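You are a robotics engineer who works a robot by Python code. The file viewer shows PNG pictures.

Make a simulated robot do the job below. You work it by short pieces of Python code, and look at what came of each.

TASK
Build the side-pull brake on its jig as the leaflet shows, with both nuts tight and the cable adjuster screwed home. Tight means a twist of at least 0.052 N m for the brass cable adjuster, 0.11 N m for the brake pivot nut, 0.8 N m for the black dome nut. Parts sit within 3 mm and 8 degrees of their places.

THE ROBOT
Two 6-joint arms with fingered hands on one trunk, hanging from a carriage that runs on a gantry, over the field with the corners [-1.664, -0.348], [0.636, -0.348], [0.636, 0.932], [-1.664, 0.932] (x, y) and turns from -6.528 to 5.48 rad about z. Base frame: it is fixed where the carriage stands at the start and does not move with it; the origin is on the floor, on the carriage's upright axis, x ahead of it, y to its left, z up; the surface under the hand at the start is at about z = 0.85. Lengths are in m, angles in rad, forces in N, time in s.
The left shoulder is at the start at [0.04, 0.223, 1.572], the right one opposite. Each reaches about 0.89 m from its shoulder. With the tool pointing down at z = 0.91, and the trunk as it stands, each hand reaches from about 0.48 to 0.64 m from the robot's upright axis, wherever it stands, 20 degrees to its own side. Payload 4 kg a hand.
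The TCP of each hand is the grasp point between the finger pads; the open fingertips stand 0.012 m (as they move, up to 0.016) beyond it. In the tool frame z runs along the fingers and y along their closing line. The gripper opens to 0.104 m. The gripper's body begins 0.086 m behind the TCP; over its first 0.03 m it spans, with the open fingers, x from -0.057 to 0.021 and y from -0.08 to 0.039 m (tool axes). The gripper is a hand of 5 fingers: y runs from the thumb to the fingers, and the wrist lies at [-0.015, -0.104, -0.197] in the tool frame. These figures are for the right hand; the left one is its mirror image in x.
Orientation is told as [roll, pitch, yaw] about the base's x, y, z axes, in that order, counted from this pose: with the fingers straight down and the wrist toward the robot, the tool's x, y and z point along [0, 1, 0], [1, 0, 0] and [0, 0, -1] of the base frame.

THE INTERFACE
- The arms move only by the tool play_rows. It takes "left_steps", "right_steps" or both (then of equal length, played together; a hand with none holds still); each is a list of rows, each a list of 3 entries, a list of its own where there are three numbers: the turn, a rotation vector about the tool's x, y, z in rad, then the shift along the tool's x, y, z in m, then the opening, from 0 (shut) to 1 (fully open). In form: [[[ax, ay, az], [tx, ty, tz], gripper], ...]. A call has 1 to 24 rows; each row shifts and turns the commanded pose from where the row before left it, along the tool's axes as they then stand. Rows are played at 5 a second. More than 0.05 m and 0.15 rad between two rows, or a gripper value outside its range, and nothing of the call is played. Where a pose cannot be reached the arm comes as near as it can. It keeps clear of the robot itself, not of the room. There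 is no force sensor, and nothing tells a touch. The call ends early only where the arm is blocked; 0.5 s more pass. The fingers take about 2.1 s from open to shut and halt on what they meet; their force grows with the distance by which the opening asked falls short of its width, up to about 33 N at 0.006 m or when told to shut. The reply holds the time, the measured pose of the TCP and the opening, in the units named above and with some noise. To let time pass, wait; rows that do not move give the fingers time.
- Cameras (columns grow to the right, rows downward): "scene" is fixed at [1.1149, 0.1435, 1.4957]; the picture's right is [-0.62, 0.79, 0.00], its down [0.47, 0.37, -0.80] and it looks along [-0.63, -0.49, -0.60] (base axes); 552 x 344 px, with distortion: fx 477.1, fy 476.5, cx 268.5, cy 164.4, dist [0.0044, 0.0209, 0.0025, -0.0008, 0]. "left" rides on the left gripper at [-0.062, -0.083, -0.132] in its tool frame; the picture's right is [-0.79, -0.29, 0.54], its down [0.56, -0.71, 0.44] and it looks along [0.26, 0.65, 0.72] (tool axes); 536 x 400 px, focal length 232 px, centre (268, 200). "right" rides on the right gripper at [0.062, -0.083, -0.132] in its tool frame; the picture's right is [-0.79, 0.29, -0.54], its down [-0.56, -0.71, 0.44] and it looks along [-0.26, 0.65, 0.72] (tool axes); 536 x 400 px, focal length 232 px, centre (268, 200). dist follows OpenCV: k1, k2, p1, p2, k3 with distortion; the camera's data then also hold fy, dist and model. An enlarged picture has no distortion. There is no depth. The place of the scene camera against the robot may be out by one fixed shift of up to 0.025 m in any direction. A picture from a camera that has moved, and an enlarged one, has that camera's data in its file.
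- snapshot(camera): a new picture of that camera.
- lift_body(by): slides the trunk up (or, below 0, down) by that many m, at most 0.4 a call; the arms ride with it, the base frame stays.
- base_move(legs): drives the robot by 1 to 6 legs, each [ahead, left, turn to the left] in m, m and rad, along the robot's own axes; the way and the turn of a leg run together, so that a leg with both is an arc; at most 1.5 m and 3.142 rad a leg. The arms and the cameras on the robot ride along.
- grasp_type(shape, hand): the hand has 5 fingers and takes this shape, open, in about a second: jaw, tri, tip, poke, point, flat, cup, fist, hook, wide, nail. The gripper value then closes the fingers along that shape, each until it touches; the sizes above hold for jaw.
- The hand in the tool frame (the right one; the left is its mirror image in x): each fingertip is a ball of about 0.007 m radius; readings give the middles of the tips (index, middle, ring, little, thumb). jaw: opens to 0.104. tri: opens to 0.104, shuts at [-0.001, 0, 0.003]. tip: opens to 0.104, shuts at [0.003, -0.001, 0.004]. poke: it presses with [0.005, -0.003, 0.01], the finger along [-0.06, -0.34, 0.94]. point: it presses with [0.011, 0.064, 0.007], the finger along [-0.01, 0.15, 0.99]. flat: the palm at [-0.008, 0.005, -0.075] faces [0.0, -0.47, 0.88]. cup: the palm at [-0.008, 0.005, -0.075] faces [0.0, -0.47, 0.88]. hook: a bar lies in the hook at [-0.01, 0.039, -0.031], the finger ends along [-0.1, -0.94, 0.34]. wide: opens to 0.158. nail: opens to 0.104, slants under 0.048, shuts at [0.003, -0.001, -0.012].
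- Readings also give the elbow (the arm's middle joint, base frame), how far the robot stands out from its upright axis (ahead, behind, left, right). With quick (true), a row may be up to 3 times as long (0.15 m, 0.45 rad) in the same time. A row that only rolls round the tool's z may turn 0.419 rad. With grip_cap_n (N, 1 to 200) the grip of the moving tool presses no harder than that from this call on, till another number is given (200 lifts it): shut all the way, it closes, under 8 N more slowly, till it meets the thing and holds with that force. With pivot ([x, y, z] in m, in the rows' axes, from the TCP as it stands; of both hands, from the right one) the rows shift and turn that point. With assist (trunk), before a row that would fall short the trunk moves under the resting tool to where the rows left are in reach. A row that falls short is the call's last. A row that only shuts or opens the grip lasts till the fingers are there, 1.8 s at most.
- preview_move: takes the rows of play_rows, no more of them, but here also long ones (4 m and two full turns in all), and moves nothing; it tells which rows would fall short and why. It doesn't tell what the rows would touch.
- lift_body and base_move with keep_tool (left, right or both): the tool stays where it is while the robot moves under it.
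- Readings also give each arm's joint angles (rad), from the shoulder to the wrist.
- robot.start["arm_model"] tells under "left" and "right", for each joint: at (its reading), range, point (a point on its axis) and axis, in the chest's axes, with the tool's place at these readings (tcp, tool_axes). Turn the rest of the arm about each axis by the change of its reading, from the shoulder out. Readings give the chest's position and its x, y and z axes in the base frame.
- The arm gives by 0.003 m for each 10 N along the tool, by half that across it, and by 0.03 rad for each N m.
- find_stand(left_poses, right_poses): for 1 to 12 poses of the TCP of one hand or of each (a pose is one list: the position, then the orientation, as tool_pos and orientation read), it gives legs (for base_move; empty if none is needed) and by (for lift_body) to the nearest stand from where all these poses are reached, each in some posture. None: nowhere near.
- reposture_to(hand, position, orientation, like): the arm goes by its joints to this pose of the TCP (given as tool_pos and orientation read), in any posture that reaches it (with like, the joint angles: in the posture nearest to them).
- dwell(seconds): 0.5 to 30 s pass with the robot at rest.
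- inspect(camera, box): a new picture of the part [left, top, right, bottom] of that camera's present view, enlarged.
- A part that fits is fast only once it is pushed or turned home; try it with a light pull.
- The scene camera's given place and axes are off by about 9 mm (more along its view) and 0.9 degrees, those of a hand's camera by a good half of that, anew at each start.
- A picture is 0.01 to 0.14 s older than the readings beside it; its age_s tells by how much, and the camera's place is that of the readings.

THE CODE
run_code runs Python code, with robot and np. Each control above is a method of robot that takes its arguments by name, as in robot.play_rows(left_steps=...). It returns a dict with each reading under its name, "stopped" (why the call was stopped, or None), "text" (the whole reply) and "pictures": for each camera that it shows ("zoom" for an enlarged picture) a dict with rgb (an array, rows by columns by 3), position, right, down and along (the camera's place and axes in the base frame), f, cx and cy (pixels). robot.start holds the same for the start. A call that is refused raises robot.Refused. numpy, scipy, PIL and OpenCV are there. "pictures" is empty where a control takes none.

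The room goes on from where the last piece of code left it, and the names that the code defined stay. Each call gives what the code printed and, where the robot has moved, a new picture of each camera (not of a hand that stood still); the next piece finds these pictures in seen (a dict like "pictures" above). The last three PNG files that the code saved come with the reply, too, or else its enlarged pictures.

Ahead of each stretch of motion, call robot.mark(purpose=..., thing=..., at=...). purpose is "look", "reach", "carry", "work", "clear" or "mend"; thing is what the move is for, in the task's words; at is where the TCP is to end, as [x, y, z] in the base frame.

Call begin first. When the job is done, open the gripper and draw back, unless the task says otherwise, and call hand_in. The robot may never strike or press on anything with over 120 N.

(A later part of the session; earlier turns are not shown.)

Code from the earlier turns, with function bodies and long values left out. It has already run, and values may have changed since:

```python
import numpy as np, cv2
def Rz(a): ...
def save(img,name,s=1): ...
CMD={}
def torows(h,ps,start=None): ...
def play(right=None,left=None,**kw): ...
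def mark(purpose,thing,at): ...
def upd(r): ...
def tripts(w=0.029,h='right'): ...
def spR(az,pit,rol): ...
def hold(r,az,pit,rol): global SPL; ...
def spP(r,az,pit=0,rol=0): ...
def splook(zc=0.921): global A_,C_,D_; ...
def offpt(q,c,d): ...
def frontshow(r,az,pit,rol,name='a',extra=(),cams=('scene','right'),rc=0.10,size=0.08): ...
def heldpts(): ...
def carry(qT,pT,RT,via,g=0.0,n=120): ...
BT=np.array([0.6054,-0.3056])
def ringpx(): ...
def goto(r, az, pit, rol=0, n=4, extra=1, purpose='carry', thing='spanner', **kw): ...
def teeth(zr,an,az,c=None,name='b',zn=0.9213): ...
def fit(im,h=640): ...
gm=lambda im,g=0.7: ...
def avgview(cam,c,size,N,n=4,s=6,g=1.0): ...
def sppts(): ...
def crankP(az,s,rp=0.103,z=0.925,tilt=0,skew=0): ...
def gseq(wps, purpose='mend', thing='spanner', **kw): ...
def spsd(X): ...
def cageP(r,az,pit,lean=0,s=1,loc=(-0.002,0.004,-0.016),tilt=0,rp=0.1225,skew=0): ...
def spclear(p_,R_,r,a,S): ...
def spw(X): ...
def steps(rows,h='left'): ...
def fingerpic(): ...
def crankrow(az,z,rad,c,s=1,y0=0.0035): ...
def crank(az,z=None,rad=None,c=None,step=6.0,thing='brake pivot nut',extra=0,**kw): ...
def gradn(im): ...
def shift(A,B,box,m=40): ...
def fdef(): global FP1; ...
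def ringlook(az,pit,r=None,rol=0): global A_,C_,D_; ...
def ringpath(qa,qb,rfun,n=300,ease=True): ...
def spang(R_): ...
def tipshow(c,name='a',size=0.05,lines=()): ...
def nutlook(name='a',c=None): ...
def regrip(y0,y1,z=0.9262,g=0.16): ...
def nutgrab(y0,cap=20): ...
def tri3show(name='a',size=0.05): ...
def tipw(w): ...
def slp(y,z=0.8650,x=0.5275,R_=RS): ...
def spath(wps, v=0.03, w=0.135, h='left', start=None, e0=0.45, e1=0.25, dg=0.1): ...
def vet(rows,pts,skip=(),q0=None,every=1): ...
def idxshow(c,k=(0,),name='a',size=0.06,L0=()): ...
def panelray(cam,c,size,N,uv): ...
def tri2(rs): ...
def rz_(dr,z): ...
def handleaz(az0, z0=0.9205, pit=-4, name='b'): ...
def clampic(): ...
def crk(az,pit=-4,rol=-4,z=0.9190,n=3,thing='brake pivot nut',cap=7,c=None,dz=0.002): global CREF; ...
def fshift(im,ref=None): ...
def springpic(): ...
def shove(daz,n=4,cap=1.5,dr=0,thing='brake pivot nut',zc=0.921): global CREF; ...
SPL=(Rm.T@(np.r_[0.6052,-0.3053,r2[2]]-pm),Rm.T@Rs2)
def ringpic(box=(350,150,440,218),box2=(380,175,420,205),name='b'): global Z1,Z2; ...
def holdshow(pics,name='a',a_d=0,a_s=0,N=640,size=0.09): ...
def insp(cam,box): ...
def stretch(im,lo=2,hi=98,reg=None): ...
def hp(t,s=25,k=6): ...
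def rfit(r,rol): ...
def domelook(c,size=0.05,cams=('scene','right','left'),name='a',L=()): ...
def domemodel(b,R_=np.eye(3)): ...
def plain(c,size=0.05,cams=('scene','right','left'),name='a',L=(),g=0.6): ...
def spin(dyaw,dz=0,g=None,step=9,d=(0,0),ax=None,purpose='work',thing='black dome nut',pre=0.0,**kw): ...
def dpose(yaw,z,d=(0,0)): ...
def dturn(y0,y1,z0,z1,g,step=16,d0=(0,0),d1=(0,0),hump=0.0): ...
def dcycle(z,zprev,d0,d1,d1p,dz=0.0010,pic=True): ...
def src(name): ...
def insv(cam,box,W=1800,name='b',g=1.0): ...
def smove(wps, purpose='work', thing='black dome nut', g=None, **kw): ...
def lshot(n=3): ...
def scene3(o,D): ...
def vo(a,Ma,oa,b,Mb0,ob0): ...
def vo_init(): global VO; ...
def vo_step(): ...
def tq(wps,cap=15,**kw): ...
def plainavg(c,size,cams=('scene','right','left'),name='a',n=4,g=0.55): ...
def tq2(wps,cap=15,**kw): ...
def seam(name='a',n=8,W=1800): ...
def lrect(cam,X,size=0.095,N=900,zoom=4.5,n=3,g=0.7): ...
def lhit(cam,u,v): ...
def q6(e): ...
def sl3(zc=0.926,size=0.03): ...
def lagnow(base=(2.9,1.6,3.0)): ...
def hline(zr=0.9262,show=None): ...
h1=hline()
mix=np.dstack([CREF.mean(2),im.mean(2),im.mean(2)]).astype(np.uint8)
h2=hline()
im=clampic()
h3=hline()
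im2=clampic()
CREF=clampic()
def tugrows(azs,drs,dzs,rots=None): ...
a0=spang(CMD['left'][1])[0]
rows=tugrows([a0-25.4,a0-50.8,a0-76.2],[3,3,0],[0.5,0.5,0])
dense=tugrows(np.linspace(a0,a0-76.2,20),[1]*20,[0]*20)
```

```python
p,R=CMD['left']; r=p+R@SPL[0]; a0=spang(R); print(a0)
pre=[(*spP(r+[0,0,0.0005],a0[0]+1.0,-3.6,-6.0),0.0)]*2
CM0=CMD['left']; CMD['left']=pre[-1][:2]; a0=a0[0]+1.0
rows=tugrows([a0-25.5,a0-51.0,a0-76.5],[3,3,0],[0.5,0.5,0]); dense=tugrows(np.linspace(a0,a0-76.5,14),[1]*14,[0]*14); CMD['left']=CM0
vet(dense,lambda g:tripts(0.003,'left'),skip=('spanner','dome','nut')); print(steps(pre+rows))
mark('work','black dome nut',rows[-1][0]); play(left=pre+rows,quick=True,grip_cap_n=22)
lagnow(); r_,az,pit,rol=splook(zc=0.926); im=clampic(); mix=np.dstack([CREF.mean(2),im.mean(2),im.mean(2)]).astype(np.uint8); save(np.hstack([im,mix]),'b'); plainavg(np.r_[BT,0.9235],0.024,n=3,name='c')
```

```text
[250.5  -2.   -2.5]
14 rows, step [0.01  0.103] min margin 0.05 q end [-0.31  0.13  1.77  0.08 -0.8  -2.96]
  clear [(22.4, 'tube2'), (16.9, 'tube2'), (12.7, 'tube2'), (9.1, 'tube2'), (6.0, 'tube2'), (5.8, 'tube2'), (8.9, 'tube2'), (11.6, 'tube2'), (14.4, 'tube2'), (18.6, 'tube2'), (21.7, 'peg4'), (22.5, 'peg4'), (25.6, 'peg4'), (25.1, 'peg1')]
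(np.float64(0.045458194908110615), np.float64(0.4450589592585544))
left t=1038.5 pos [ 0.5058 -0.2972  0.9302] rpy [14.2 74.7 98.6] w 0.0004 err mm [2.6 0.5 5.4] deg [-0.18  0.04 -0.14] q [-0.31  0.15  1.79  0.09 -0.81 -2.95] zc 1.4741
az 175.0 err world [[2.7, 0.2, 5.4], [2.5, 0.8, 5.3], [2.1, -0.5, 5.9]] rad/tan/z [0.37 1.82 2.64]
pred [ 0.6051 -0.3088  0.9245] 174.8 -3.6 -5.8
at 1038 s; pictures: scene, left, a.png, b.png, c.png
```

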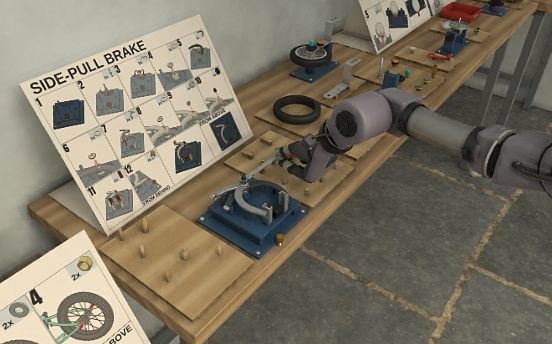

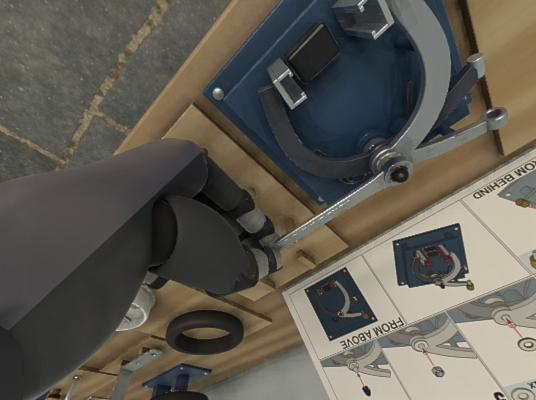

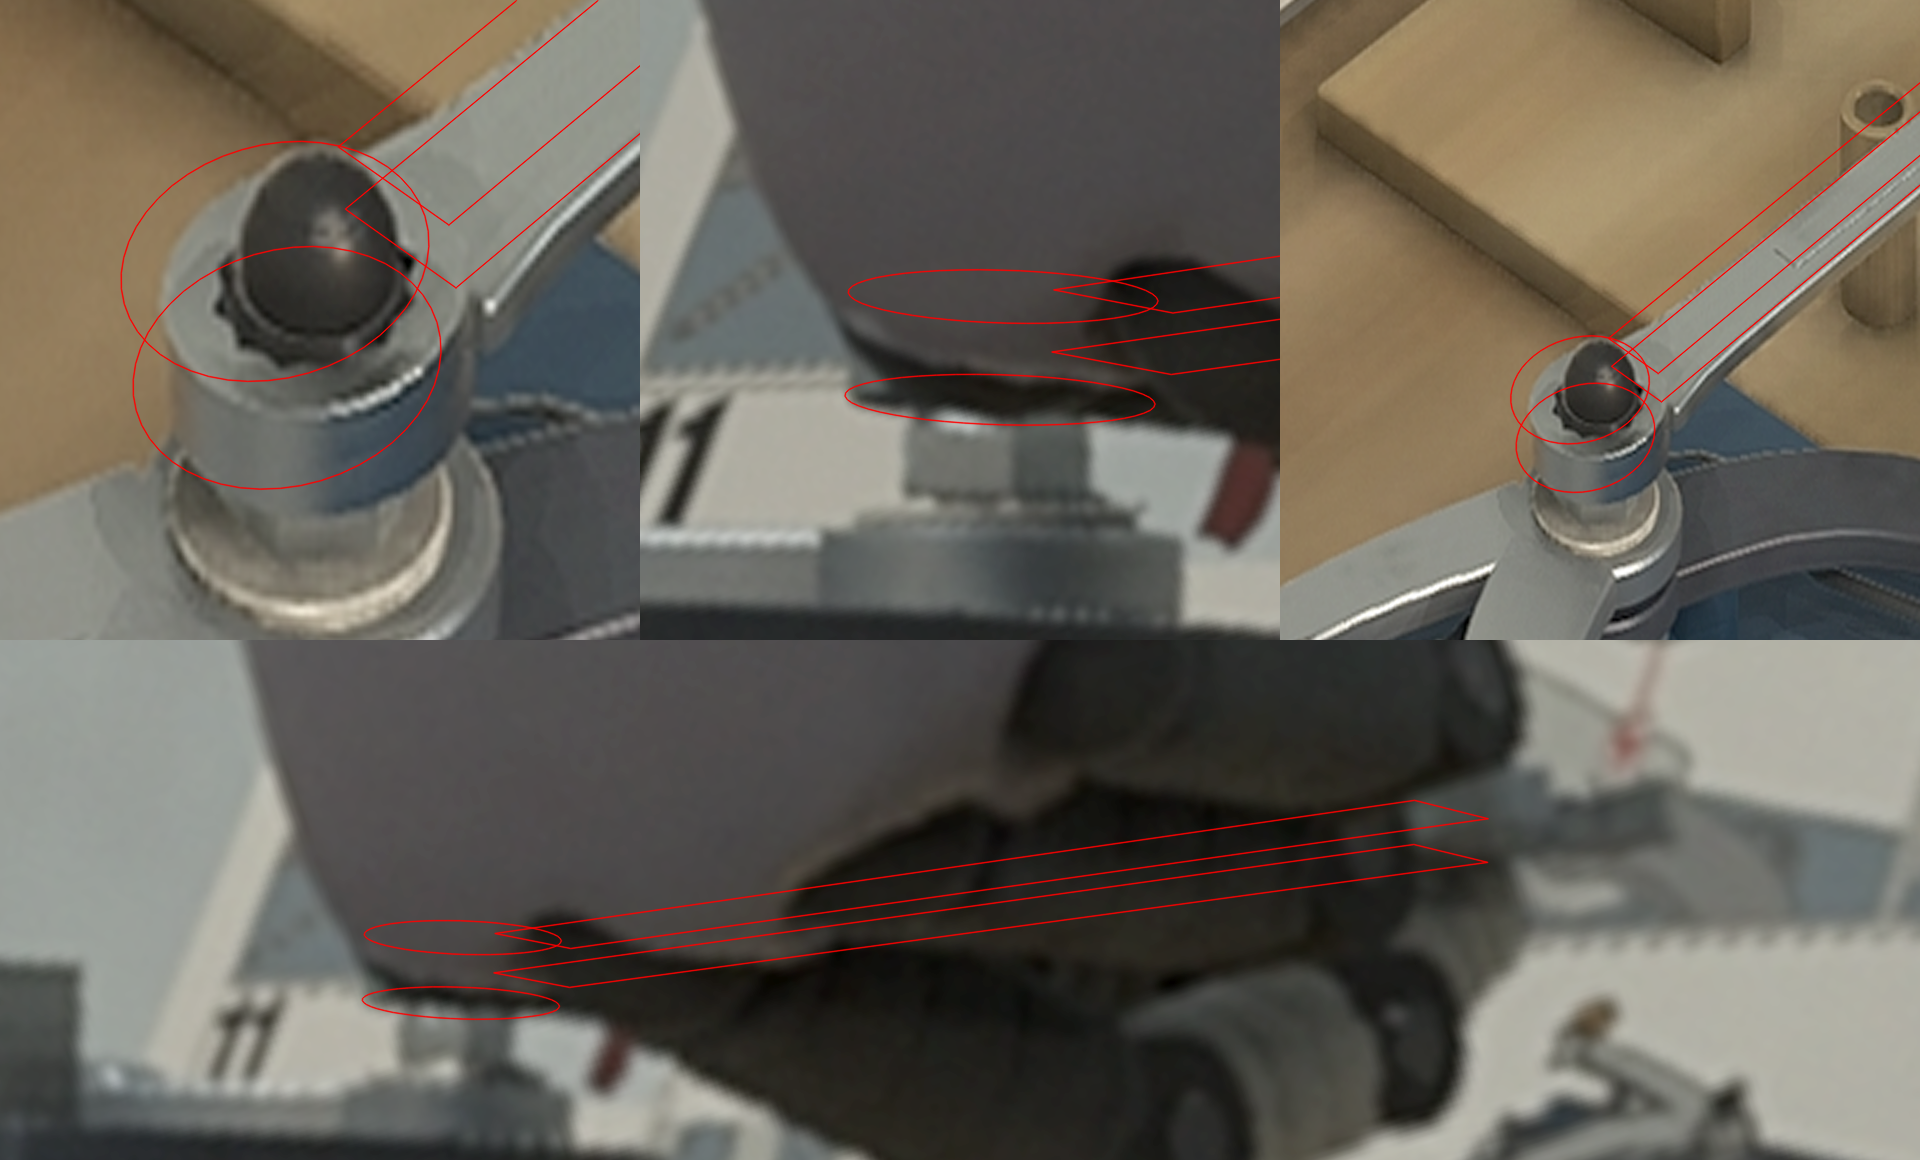

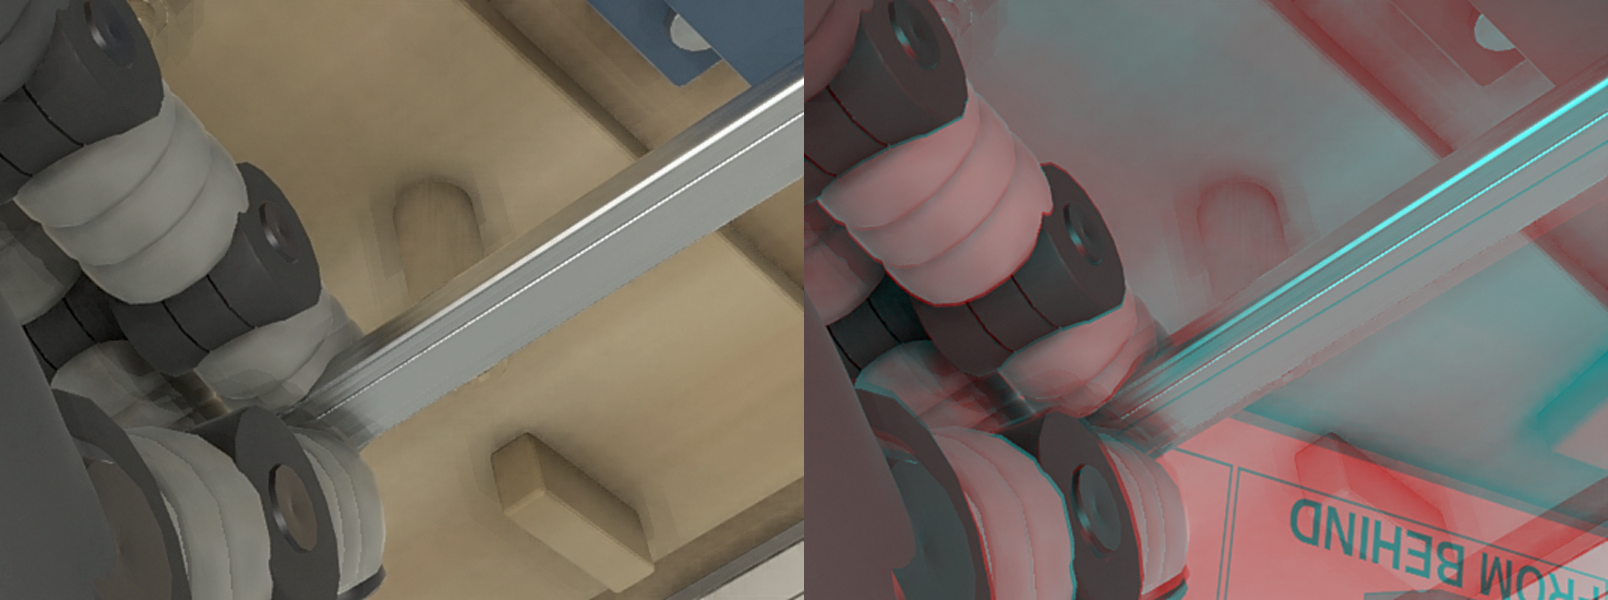

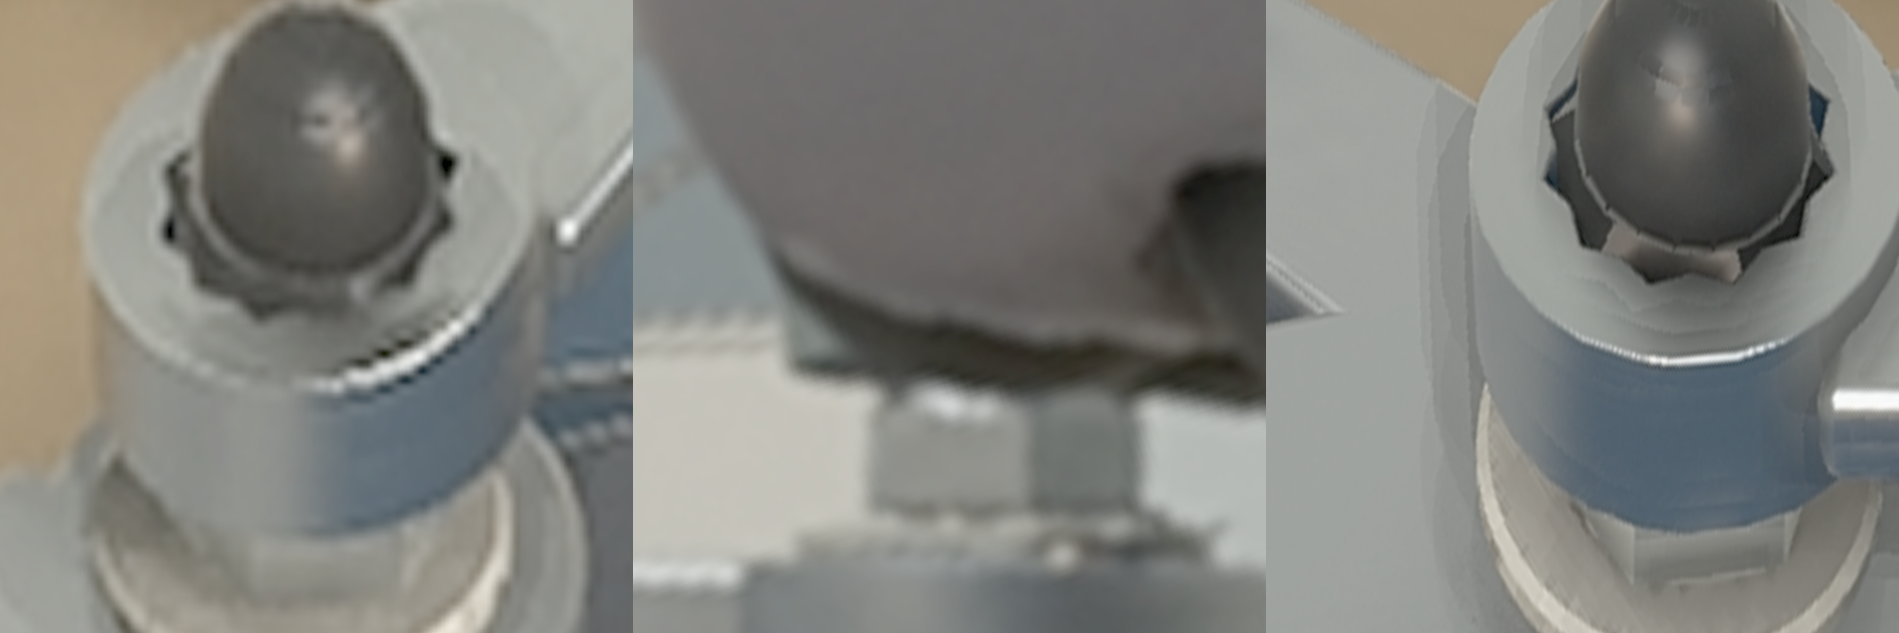

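```python
smove([((0,0,2.5),3,2.5,2,1),((0,0,3.5),2,2.4,1.3,1),((0,0,3.5),-1.5,2.0,0,1),((0,0,3.5),1.5,1.8,0,1),((0,0,3.5),1.5,1.5,0,1),((0,0,2.0),0,0.5,0,1),((0,0,0),0,0,0,1)],grip_cap_n=15)
r_,az,pit,rol=splook(zc=0.930); plainavg(np.r_[BT,0.9235],0.02,name='c',n=5)
```

```text
left t=1040.1 pos [ 0.507  -0.3069  0.9278] rpy [-31.4  76.7  60.7] w 0.0004 err mm [3.7 2.1 3.3] deg [-0.28  0.11 -0.16] q [-0.26  0.02  1.64 -0.35 -0.72 -2.76] zc 1.474
pred [ 0.6063 -0.3072  0.9408] 181.4 7.0 -2.4
at 1040 s; pictures: scene, left, a.png, c.png
```

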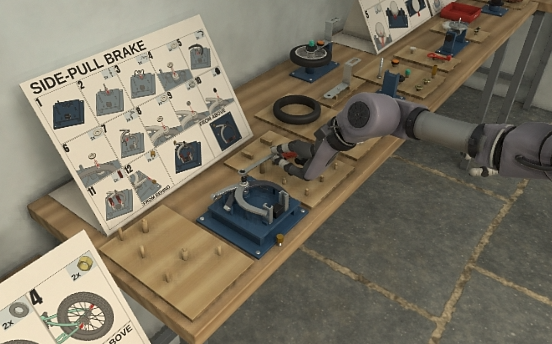

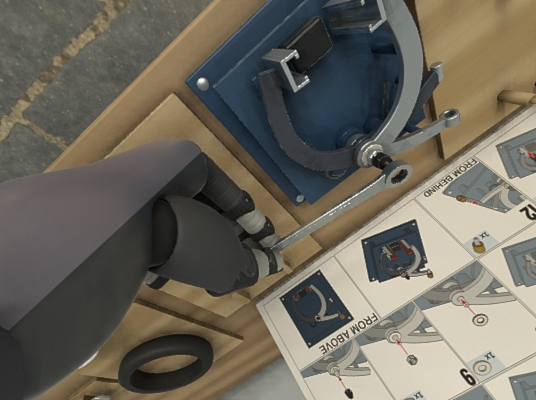

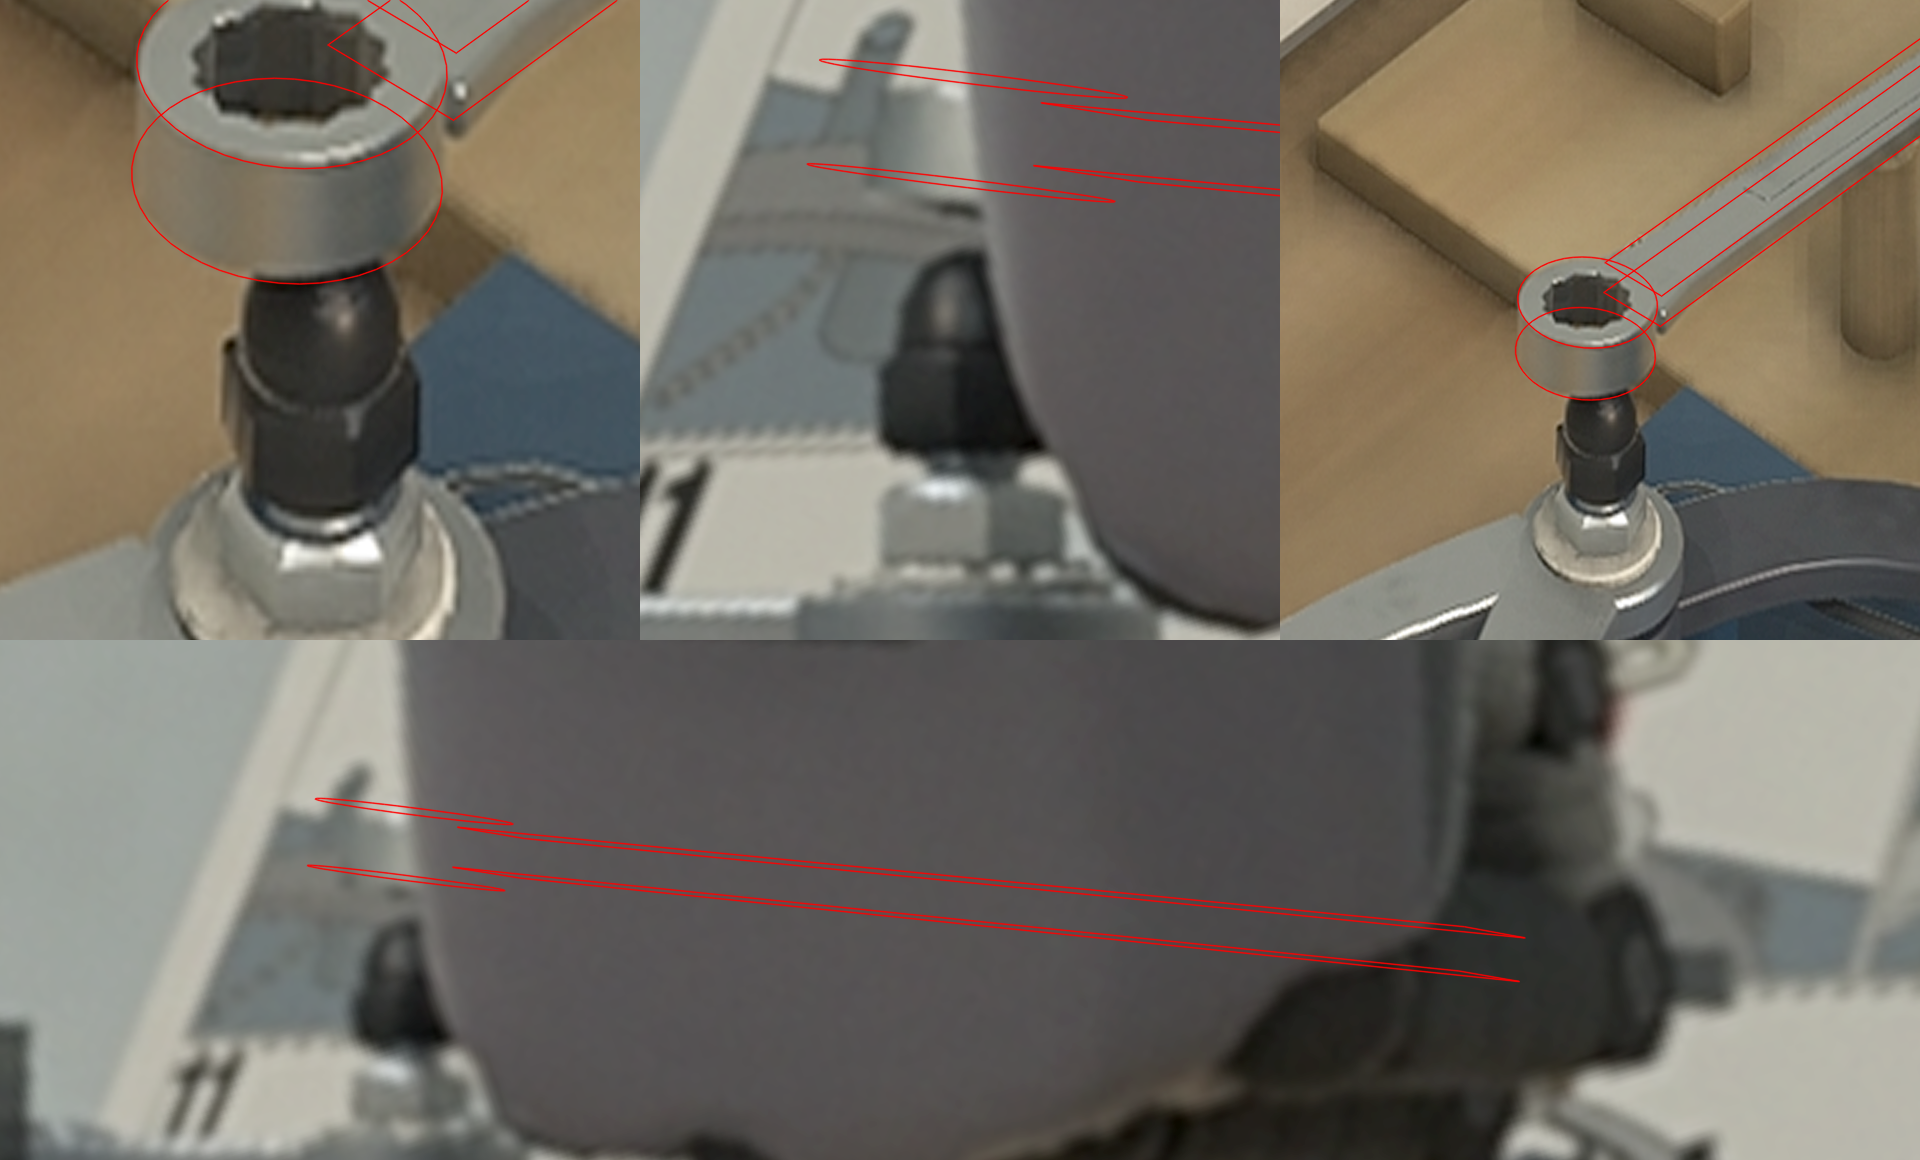

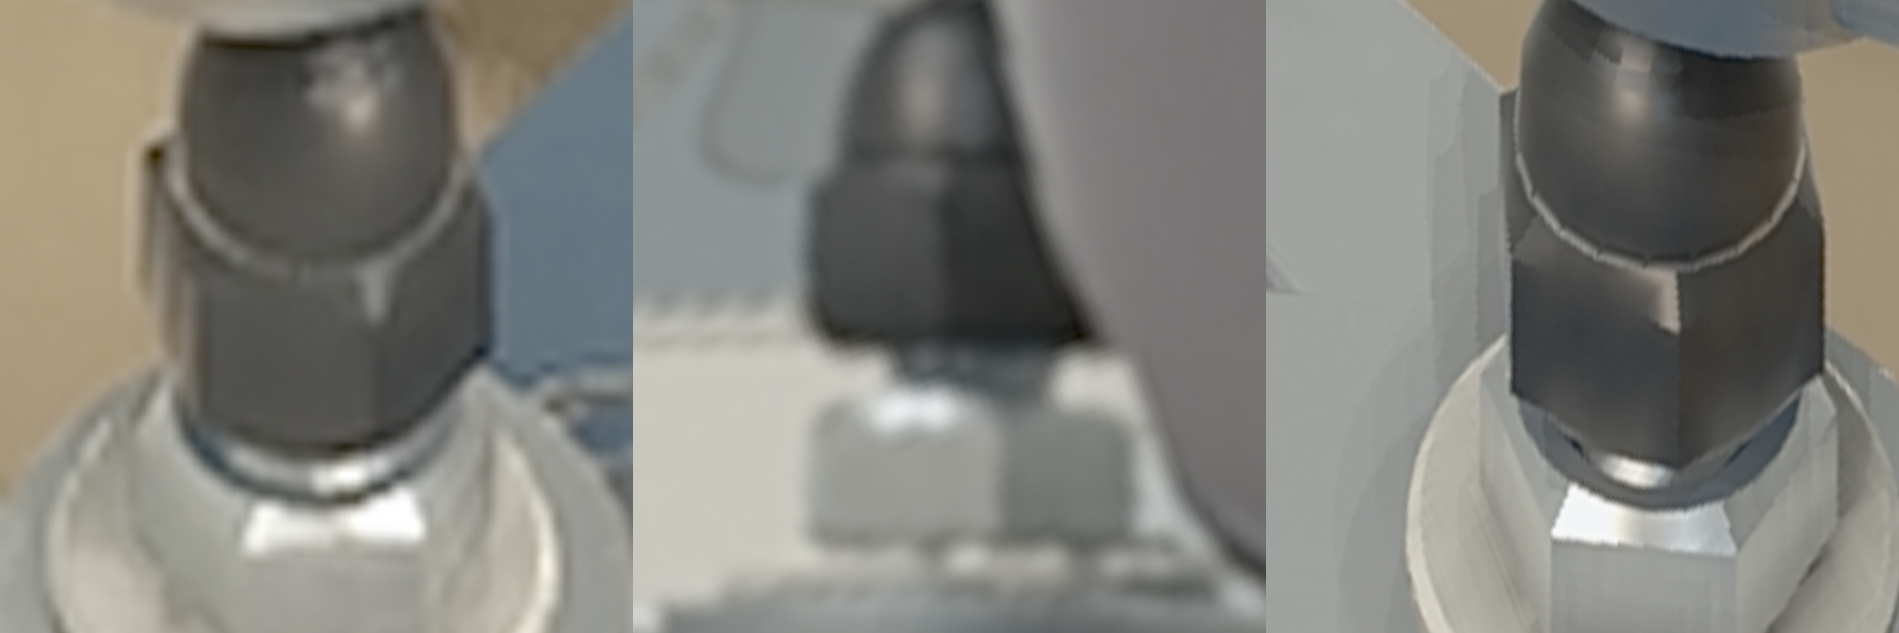

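```python
BD=np.array([0.6048,-0.3060])
hold(np.array([0.6040,-0.3090,0.9395]),180.3,6.8,-2.5); a_=spang(CMD['left'][1]); print(a_)
smove([((0,0.3,0.5),4,-1,0,1),((0.5,1.7,0),50,-5.4,2.0,7),((0,0.1,-1.0),240-a_[0]-54,-0.2,1.0,2),((0,0,0),0,0,0,1)],purpose='carry',thing='spanner',grip_cap_n=15)
r_,az,pit,rol=splook(zc=0.932)
```

```text
[180.4   6.9  -2.8]
left t=1042.8 pos [ 0.5543 -0.3879  0.9407] rpy [ -1.2  81.4 149.7] w 0.0004 err mm [4.6 4.2 5.6] deg [-0.27 -0.1  -0.24] q [ 0.31 -0.04  0.94 -0.86 -1.15 -1.54] zc 1.474
pred [ 0.6057 -0.3048  0.9412] 239.8 0.1 0.4
at 1043 s; pictures: scene, left, a.png
```

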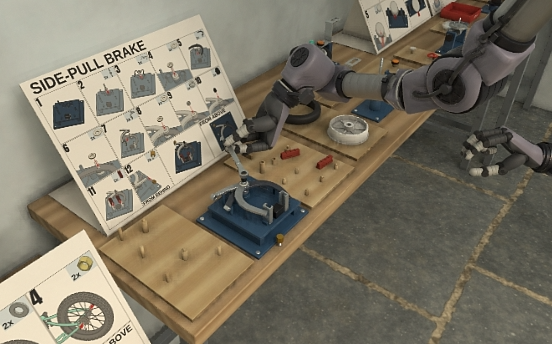

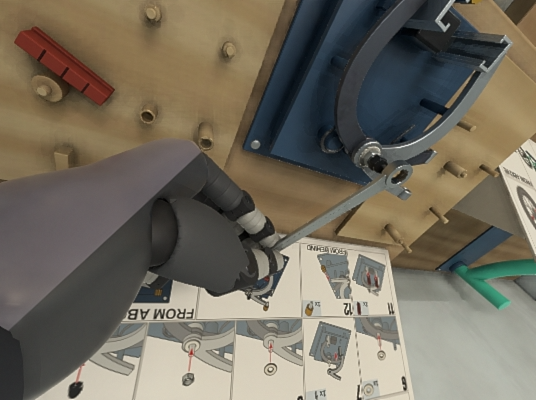

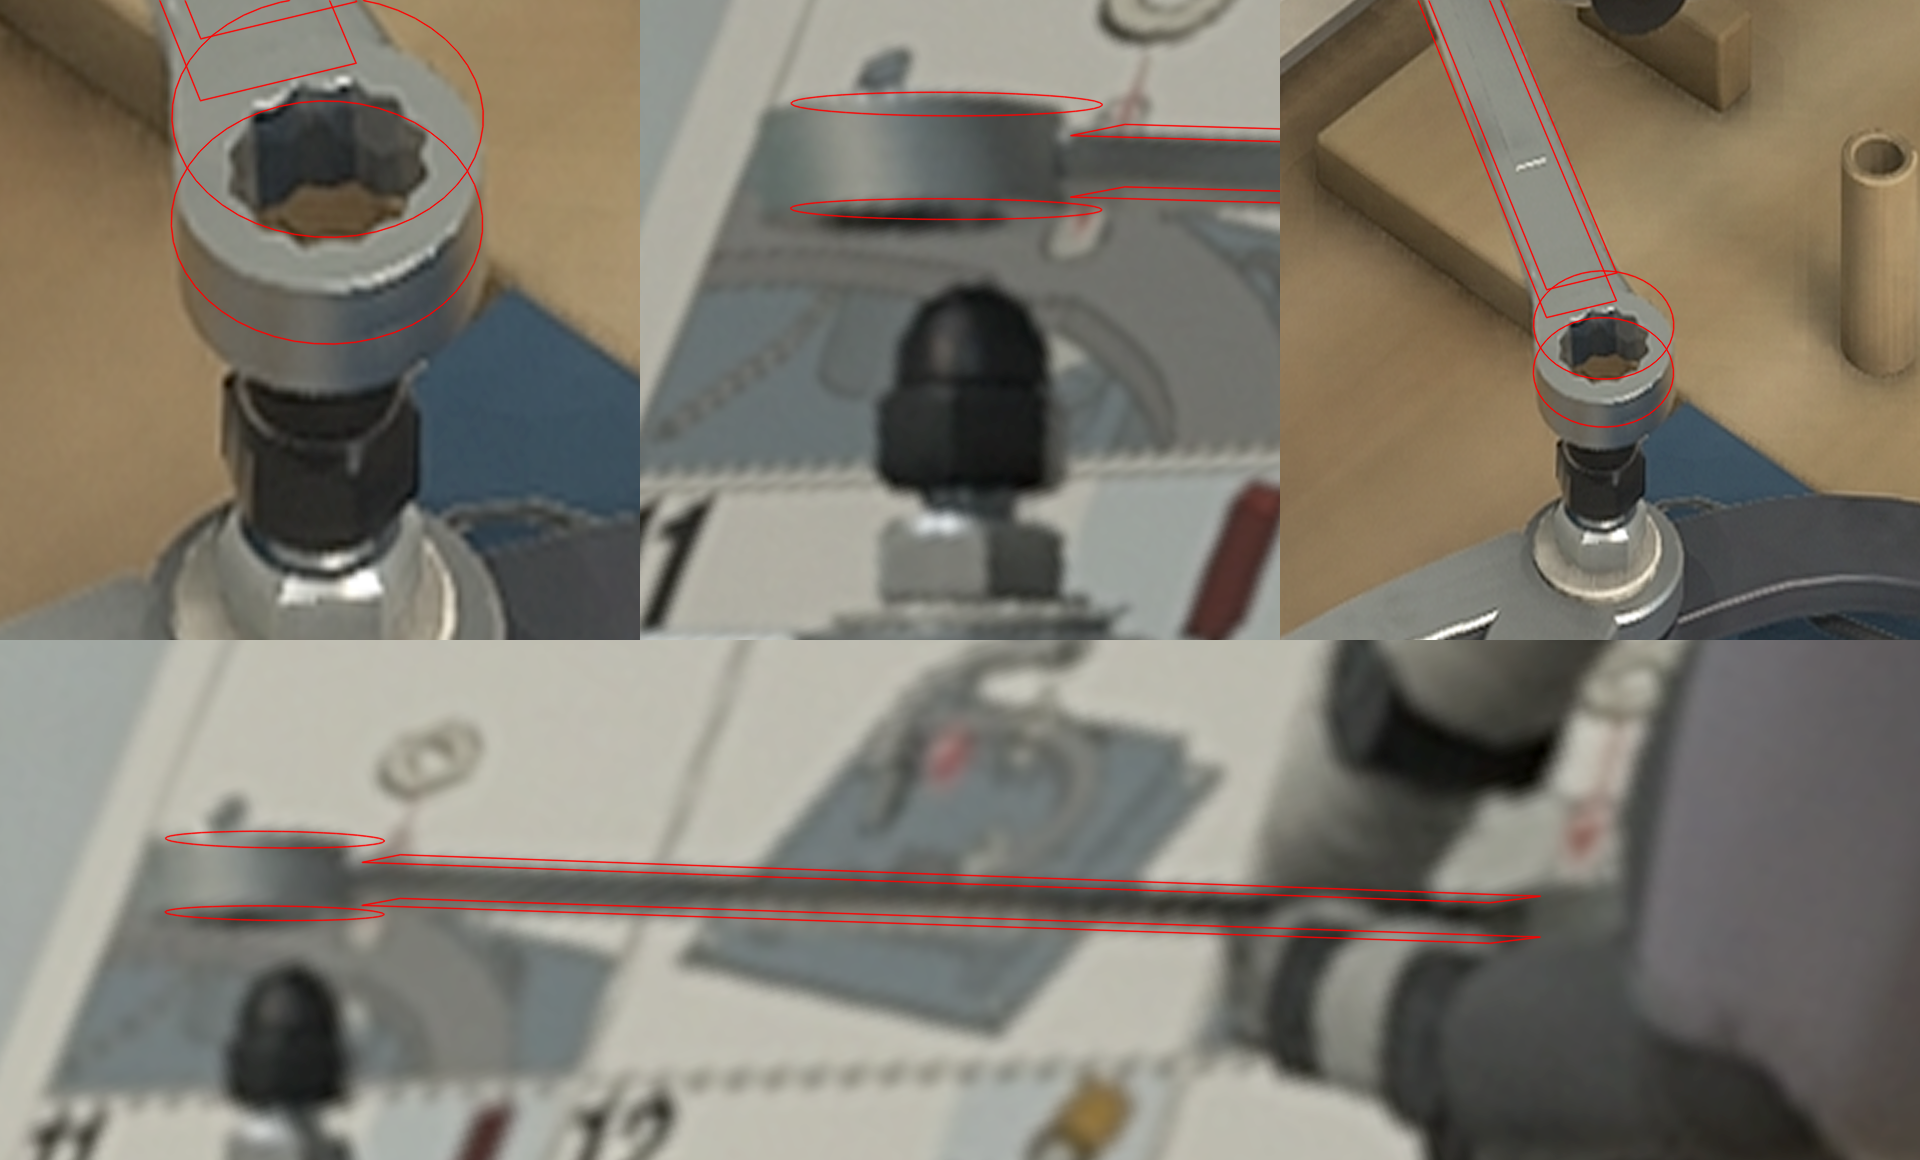

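```python
hold(np.r_[BD+[0.00225,0.00258],0.9408],239.8,0.1,0.4)
smove([((-2.0,-2.3,-1.5),0,0,0,1),((0,0,-6.3),0,0,0,2),((0,0,0),0,0,0,1)],purpose='carry',thing='spanner',grip_cap_n=15)
r_,az,pit,rol=splook(zc=0.928)
```

```text
left t=1043.8 pos [ 0.5511 -0.3919  0.9304] rpy [ -1.2  81.4 149.6] w 0.0004 err mm [3.4 2.5 3.1] deg [-0.26 -0.1  -0.28] q [ 0.34 -0.04  0.87 -0.88 -1.12 -1.5 ] zc 1.474
pred [ 0.6039 -0.3074  0.9305] 239.8 0.1 0.4
at 1044 s; pictures: scene, left, a.png
```

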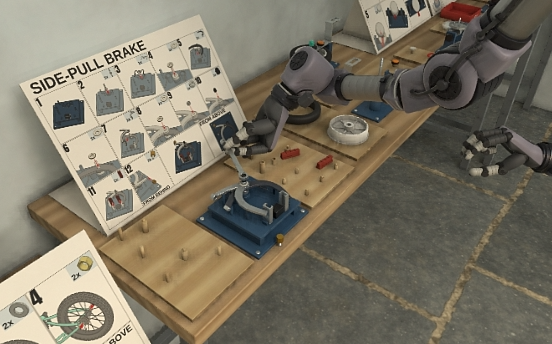

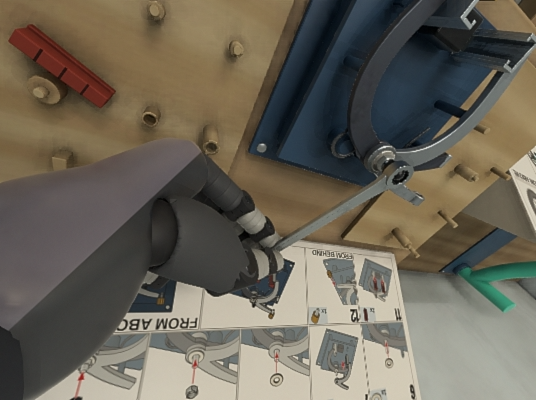

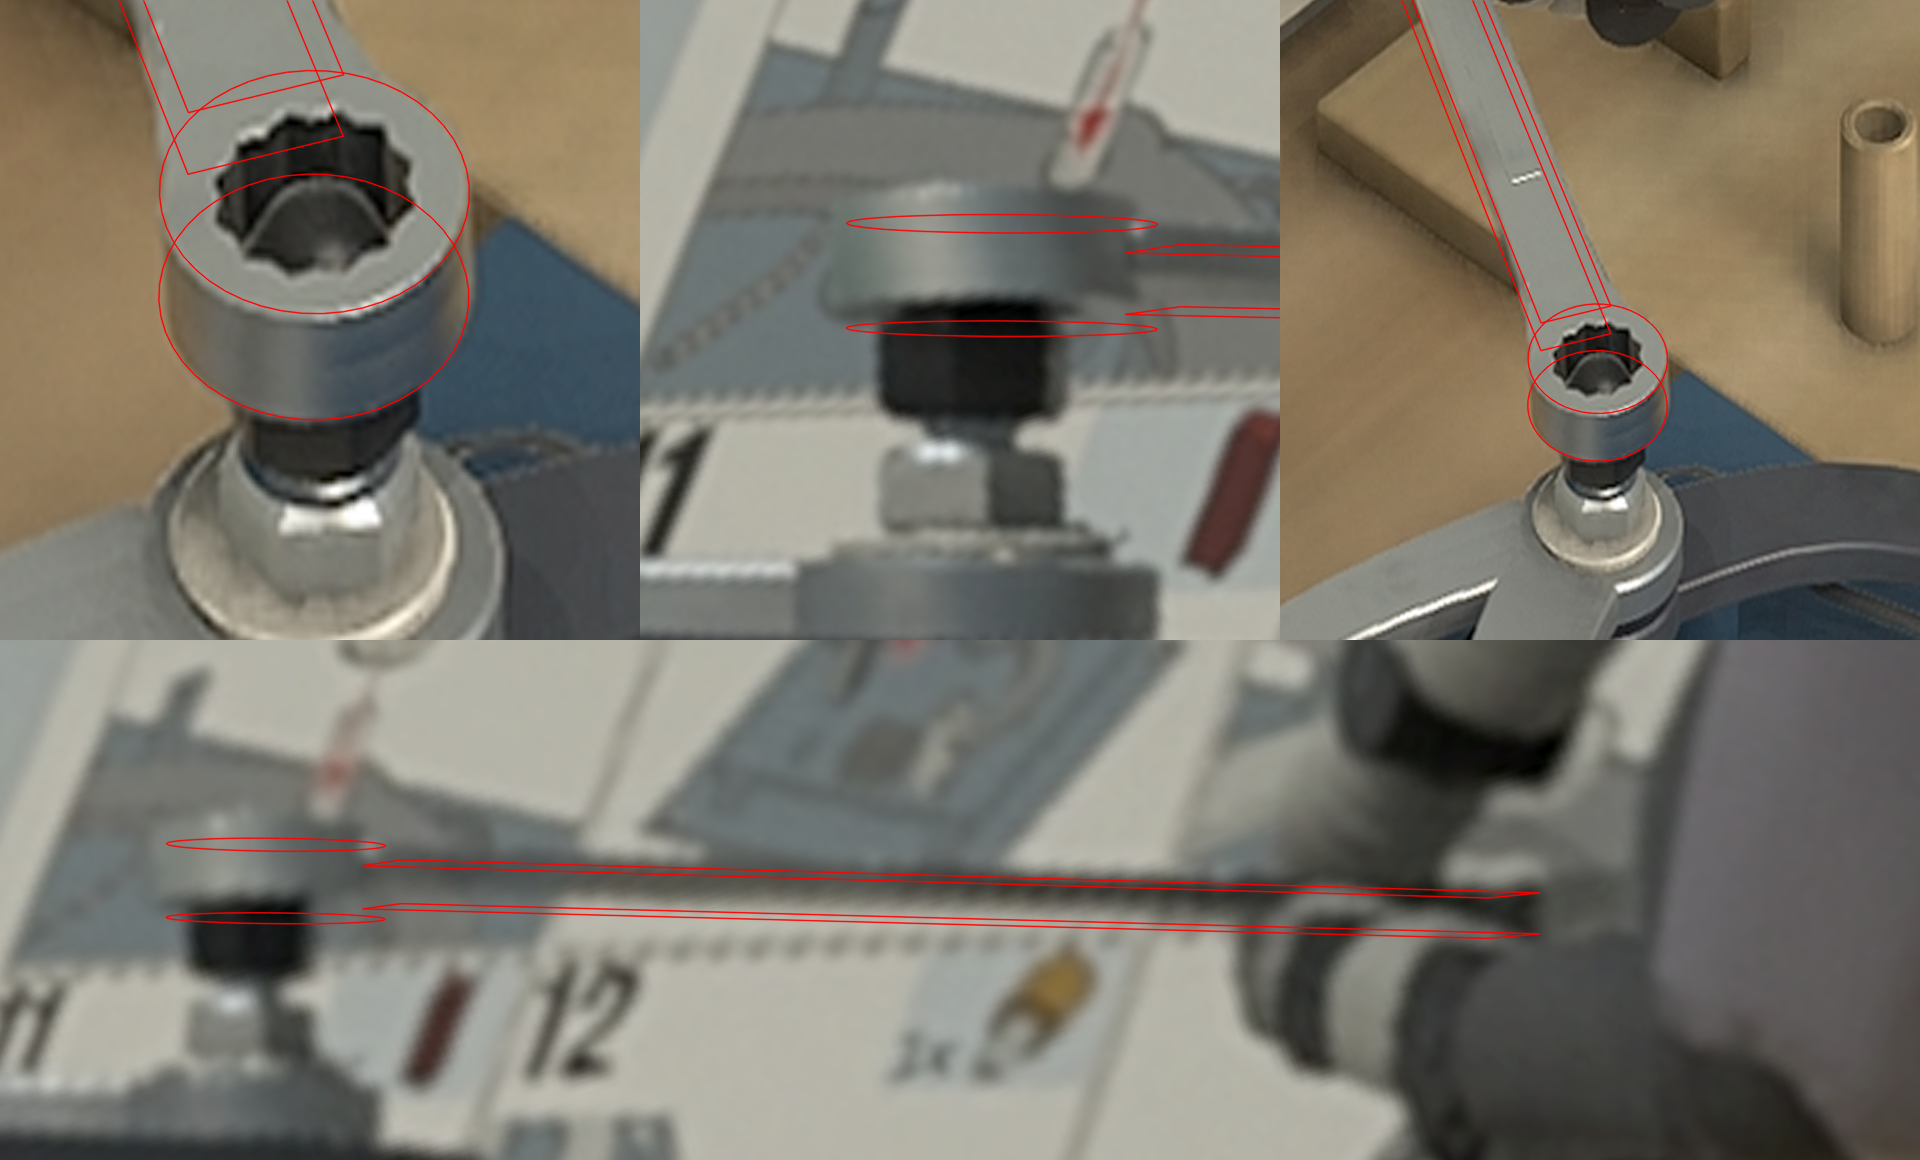

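```python
hold(np.r_[BD+[-0.00018,-0.00063],0.9318],239.8,0.3,0.4)
smove([((0.18,0.63,-0.3),0,0,0,1),((0,0,-6.2),0,-0.8,0,4),((0,0,-1.5),1,-0.8,-0.5,1),((0,0,0),0,0,0,1)],purpose='carry',thing='spanner',grip_cap_n=15)
r_,az,pit,rol=splook(zc=0.926); lagnow()
```

```text
left t=1045.4 pos [ 0.5518 -0.3908  0.9259] rpy [  8.6  80.4 160.6] w 0.0004 err mm [2.4 4.  3.7] deg [-0.13  0.16  0.06] q [ 0.34 -0.03  0.86 -0.86 -1.11 -1.47] zc 1.474
pred [ 0.6033 -0.3043  0.9244] 241.1 -1.3 -0.4
az 241.1 err world [[3.5, 2.8, 4.7], [1.3, 5.1, 2.7], [3.0, 0.8, 4.1]] rad/tan/z [-0.34  0.18  1.39]
at 1045 s; pictures: scene, left, a.png
```

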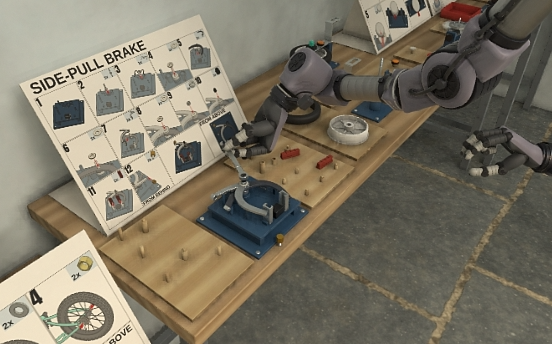

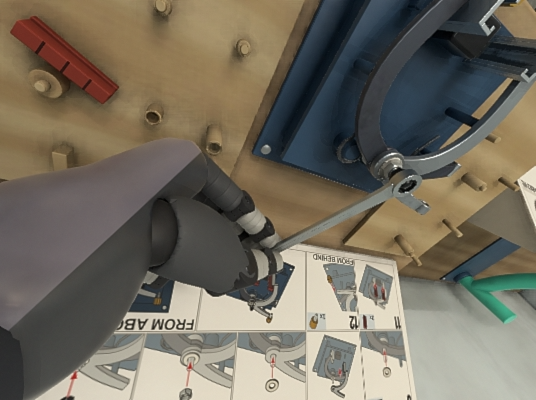

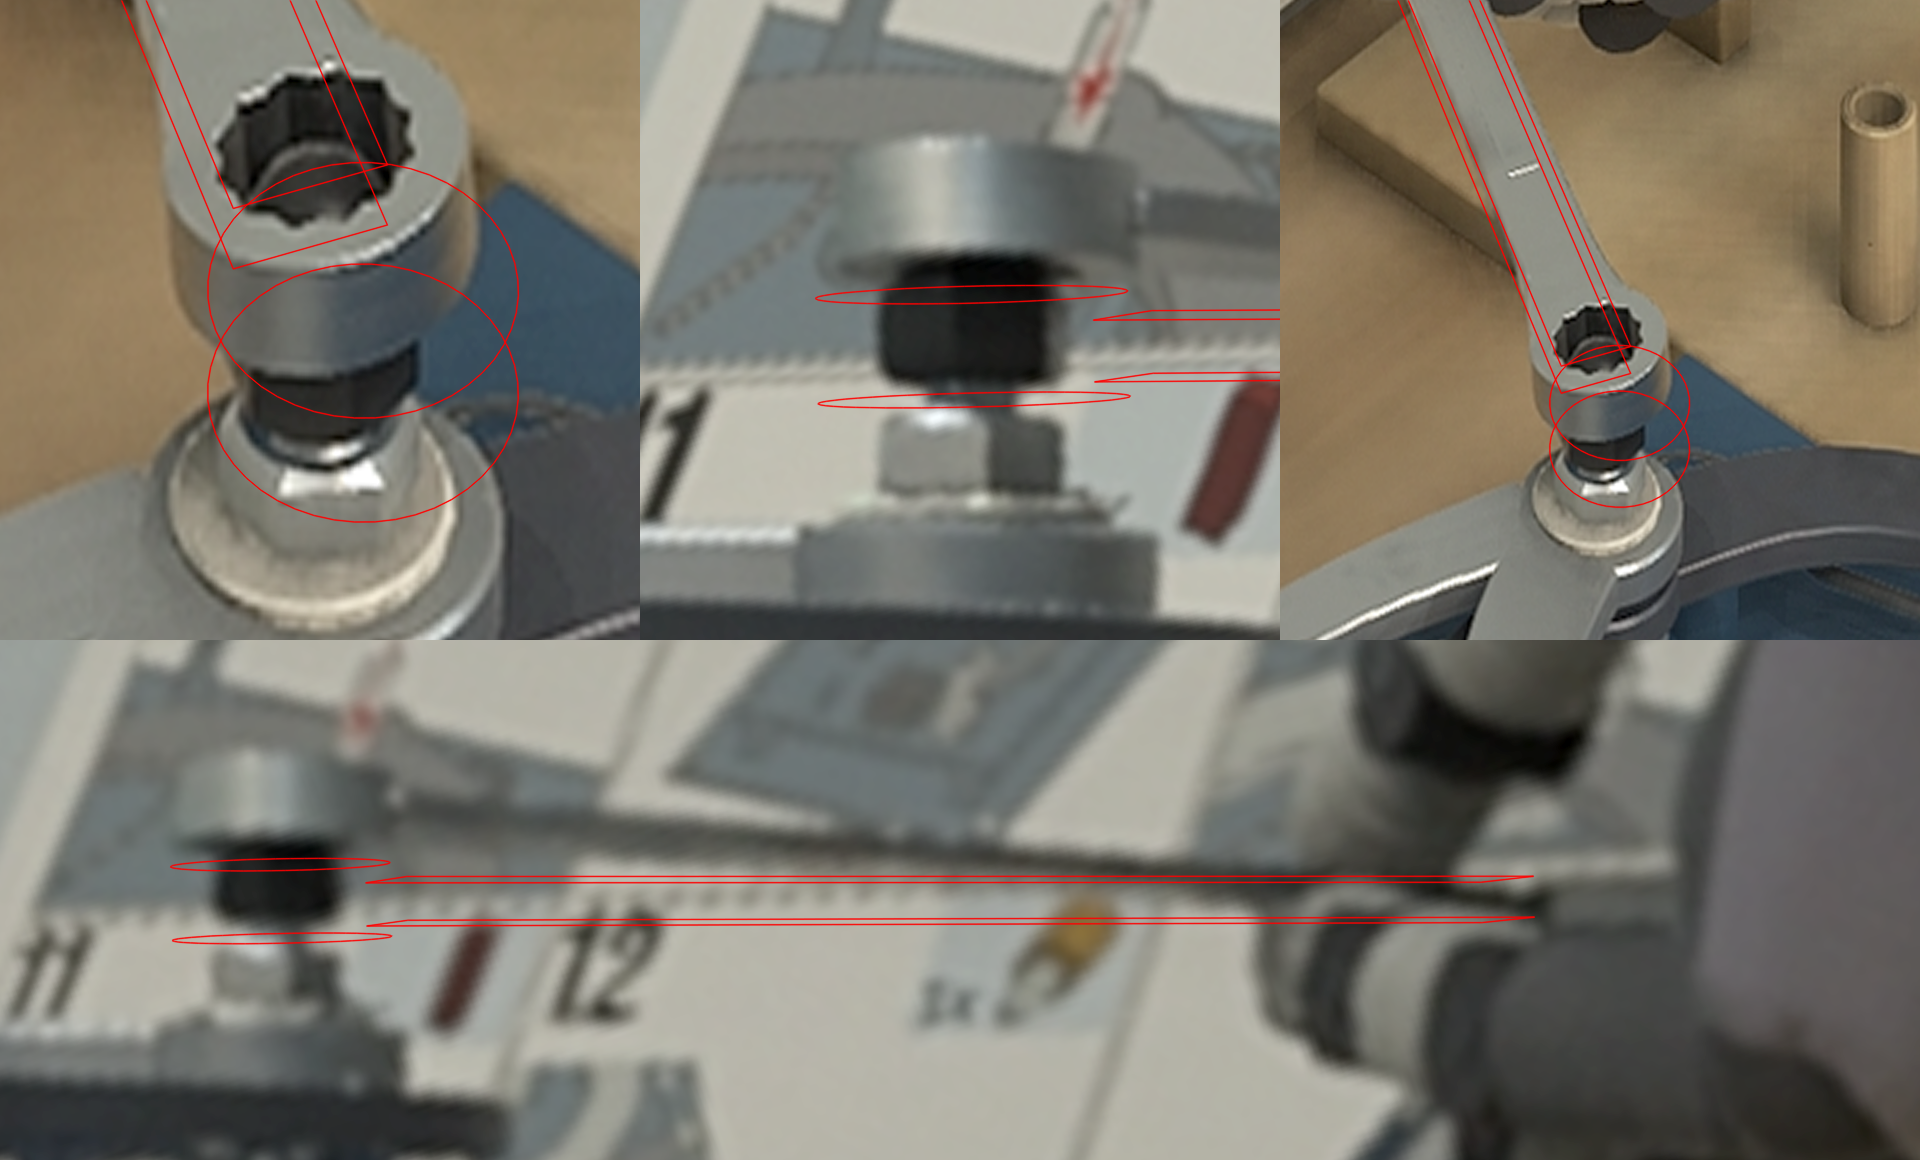

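```python
u_=spR(240,0,0)[:,0]
smove([((-0.5*u_[0],-0.5*u_[1],2.0),-1.0,-2.6,0.5,2),((-0.3*u_[0],-0.3*u_[1],0),-2.5,0,0,2),((0,0,0),0,0,0,1)],purpose='carry',thing='spanner',grip_cap_n=15)
r_,az,pit,rol=splook(zc=0.926); plainavg(np.r_[BT,0.928],0.024,n=2,name='b')
```

```text
left t=1046.6 pos [ 0.5484 -0.3882  0.9322] rpy [ 25.3  80.2 173.5] w 0.0004 err mm [3.6 2.4 3.5] deg [-0.3   0.17  0.01] q [ 0.27 -0.04  0.98 -0.86 -1.07 -1.52] zc 1.474
pred [ 0.605  -0.3052  0.9259] 237.6 -4.1 0.2
at 1047 s; pictures: scene, left, a.png, b.png
```

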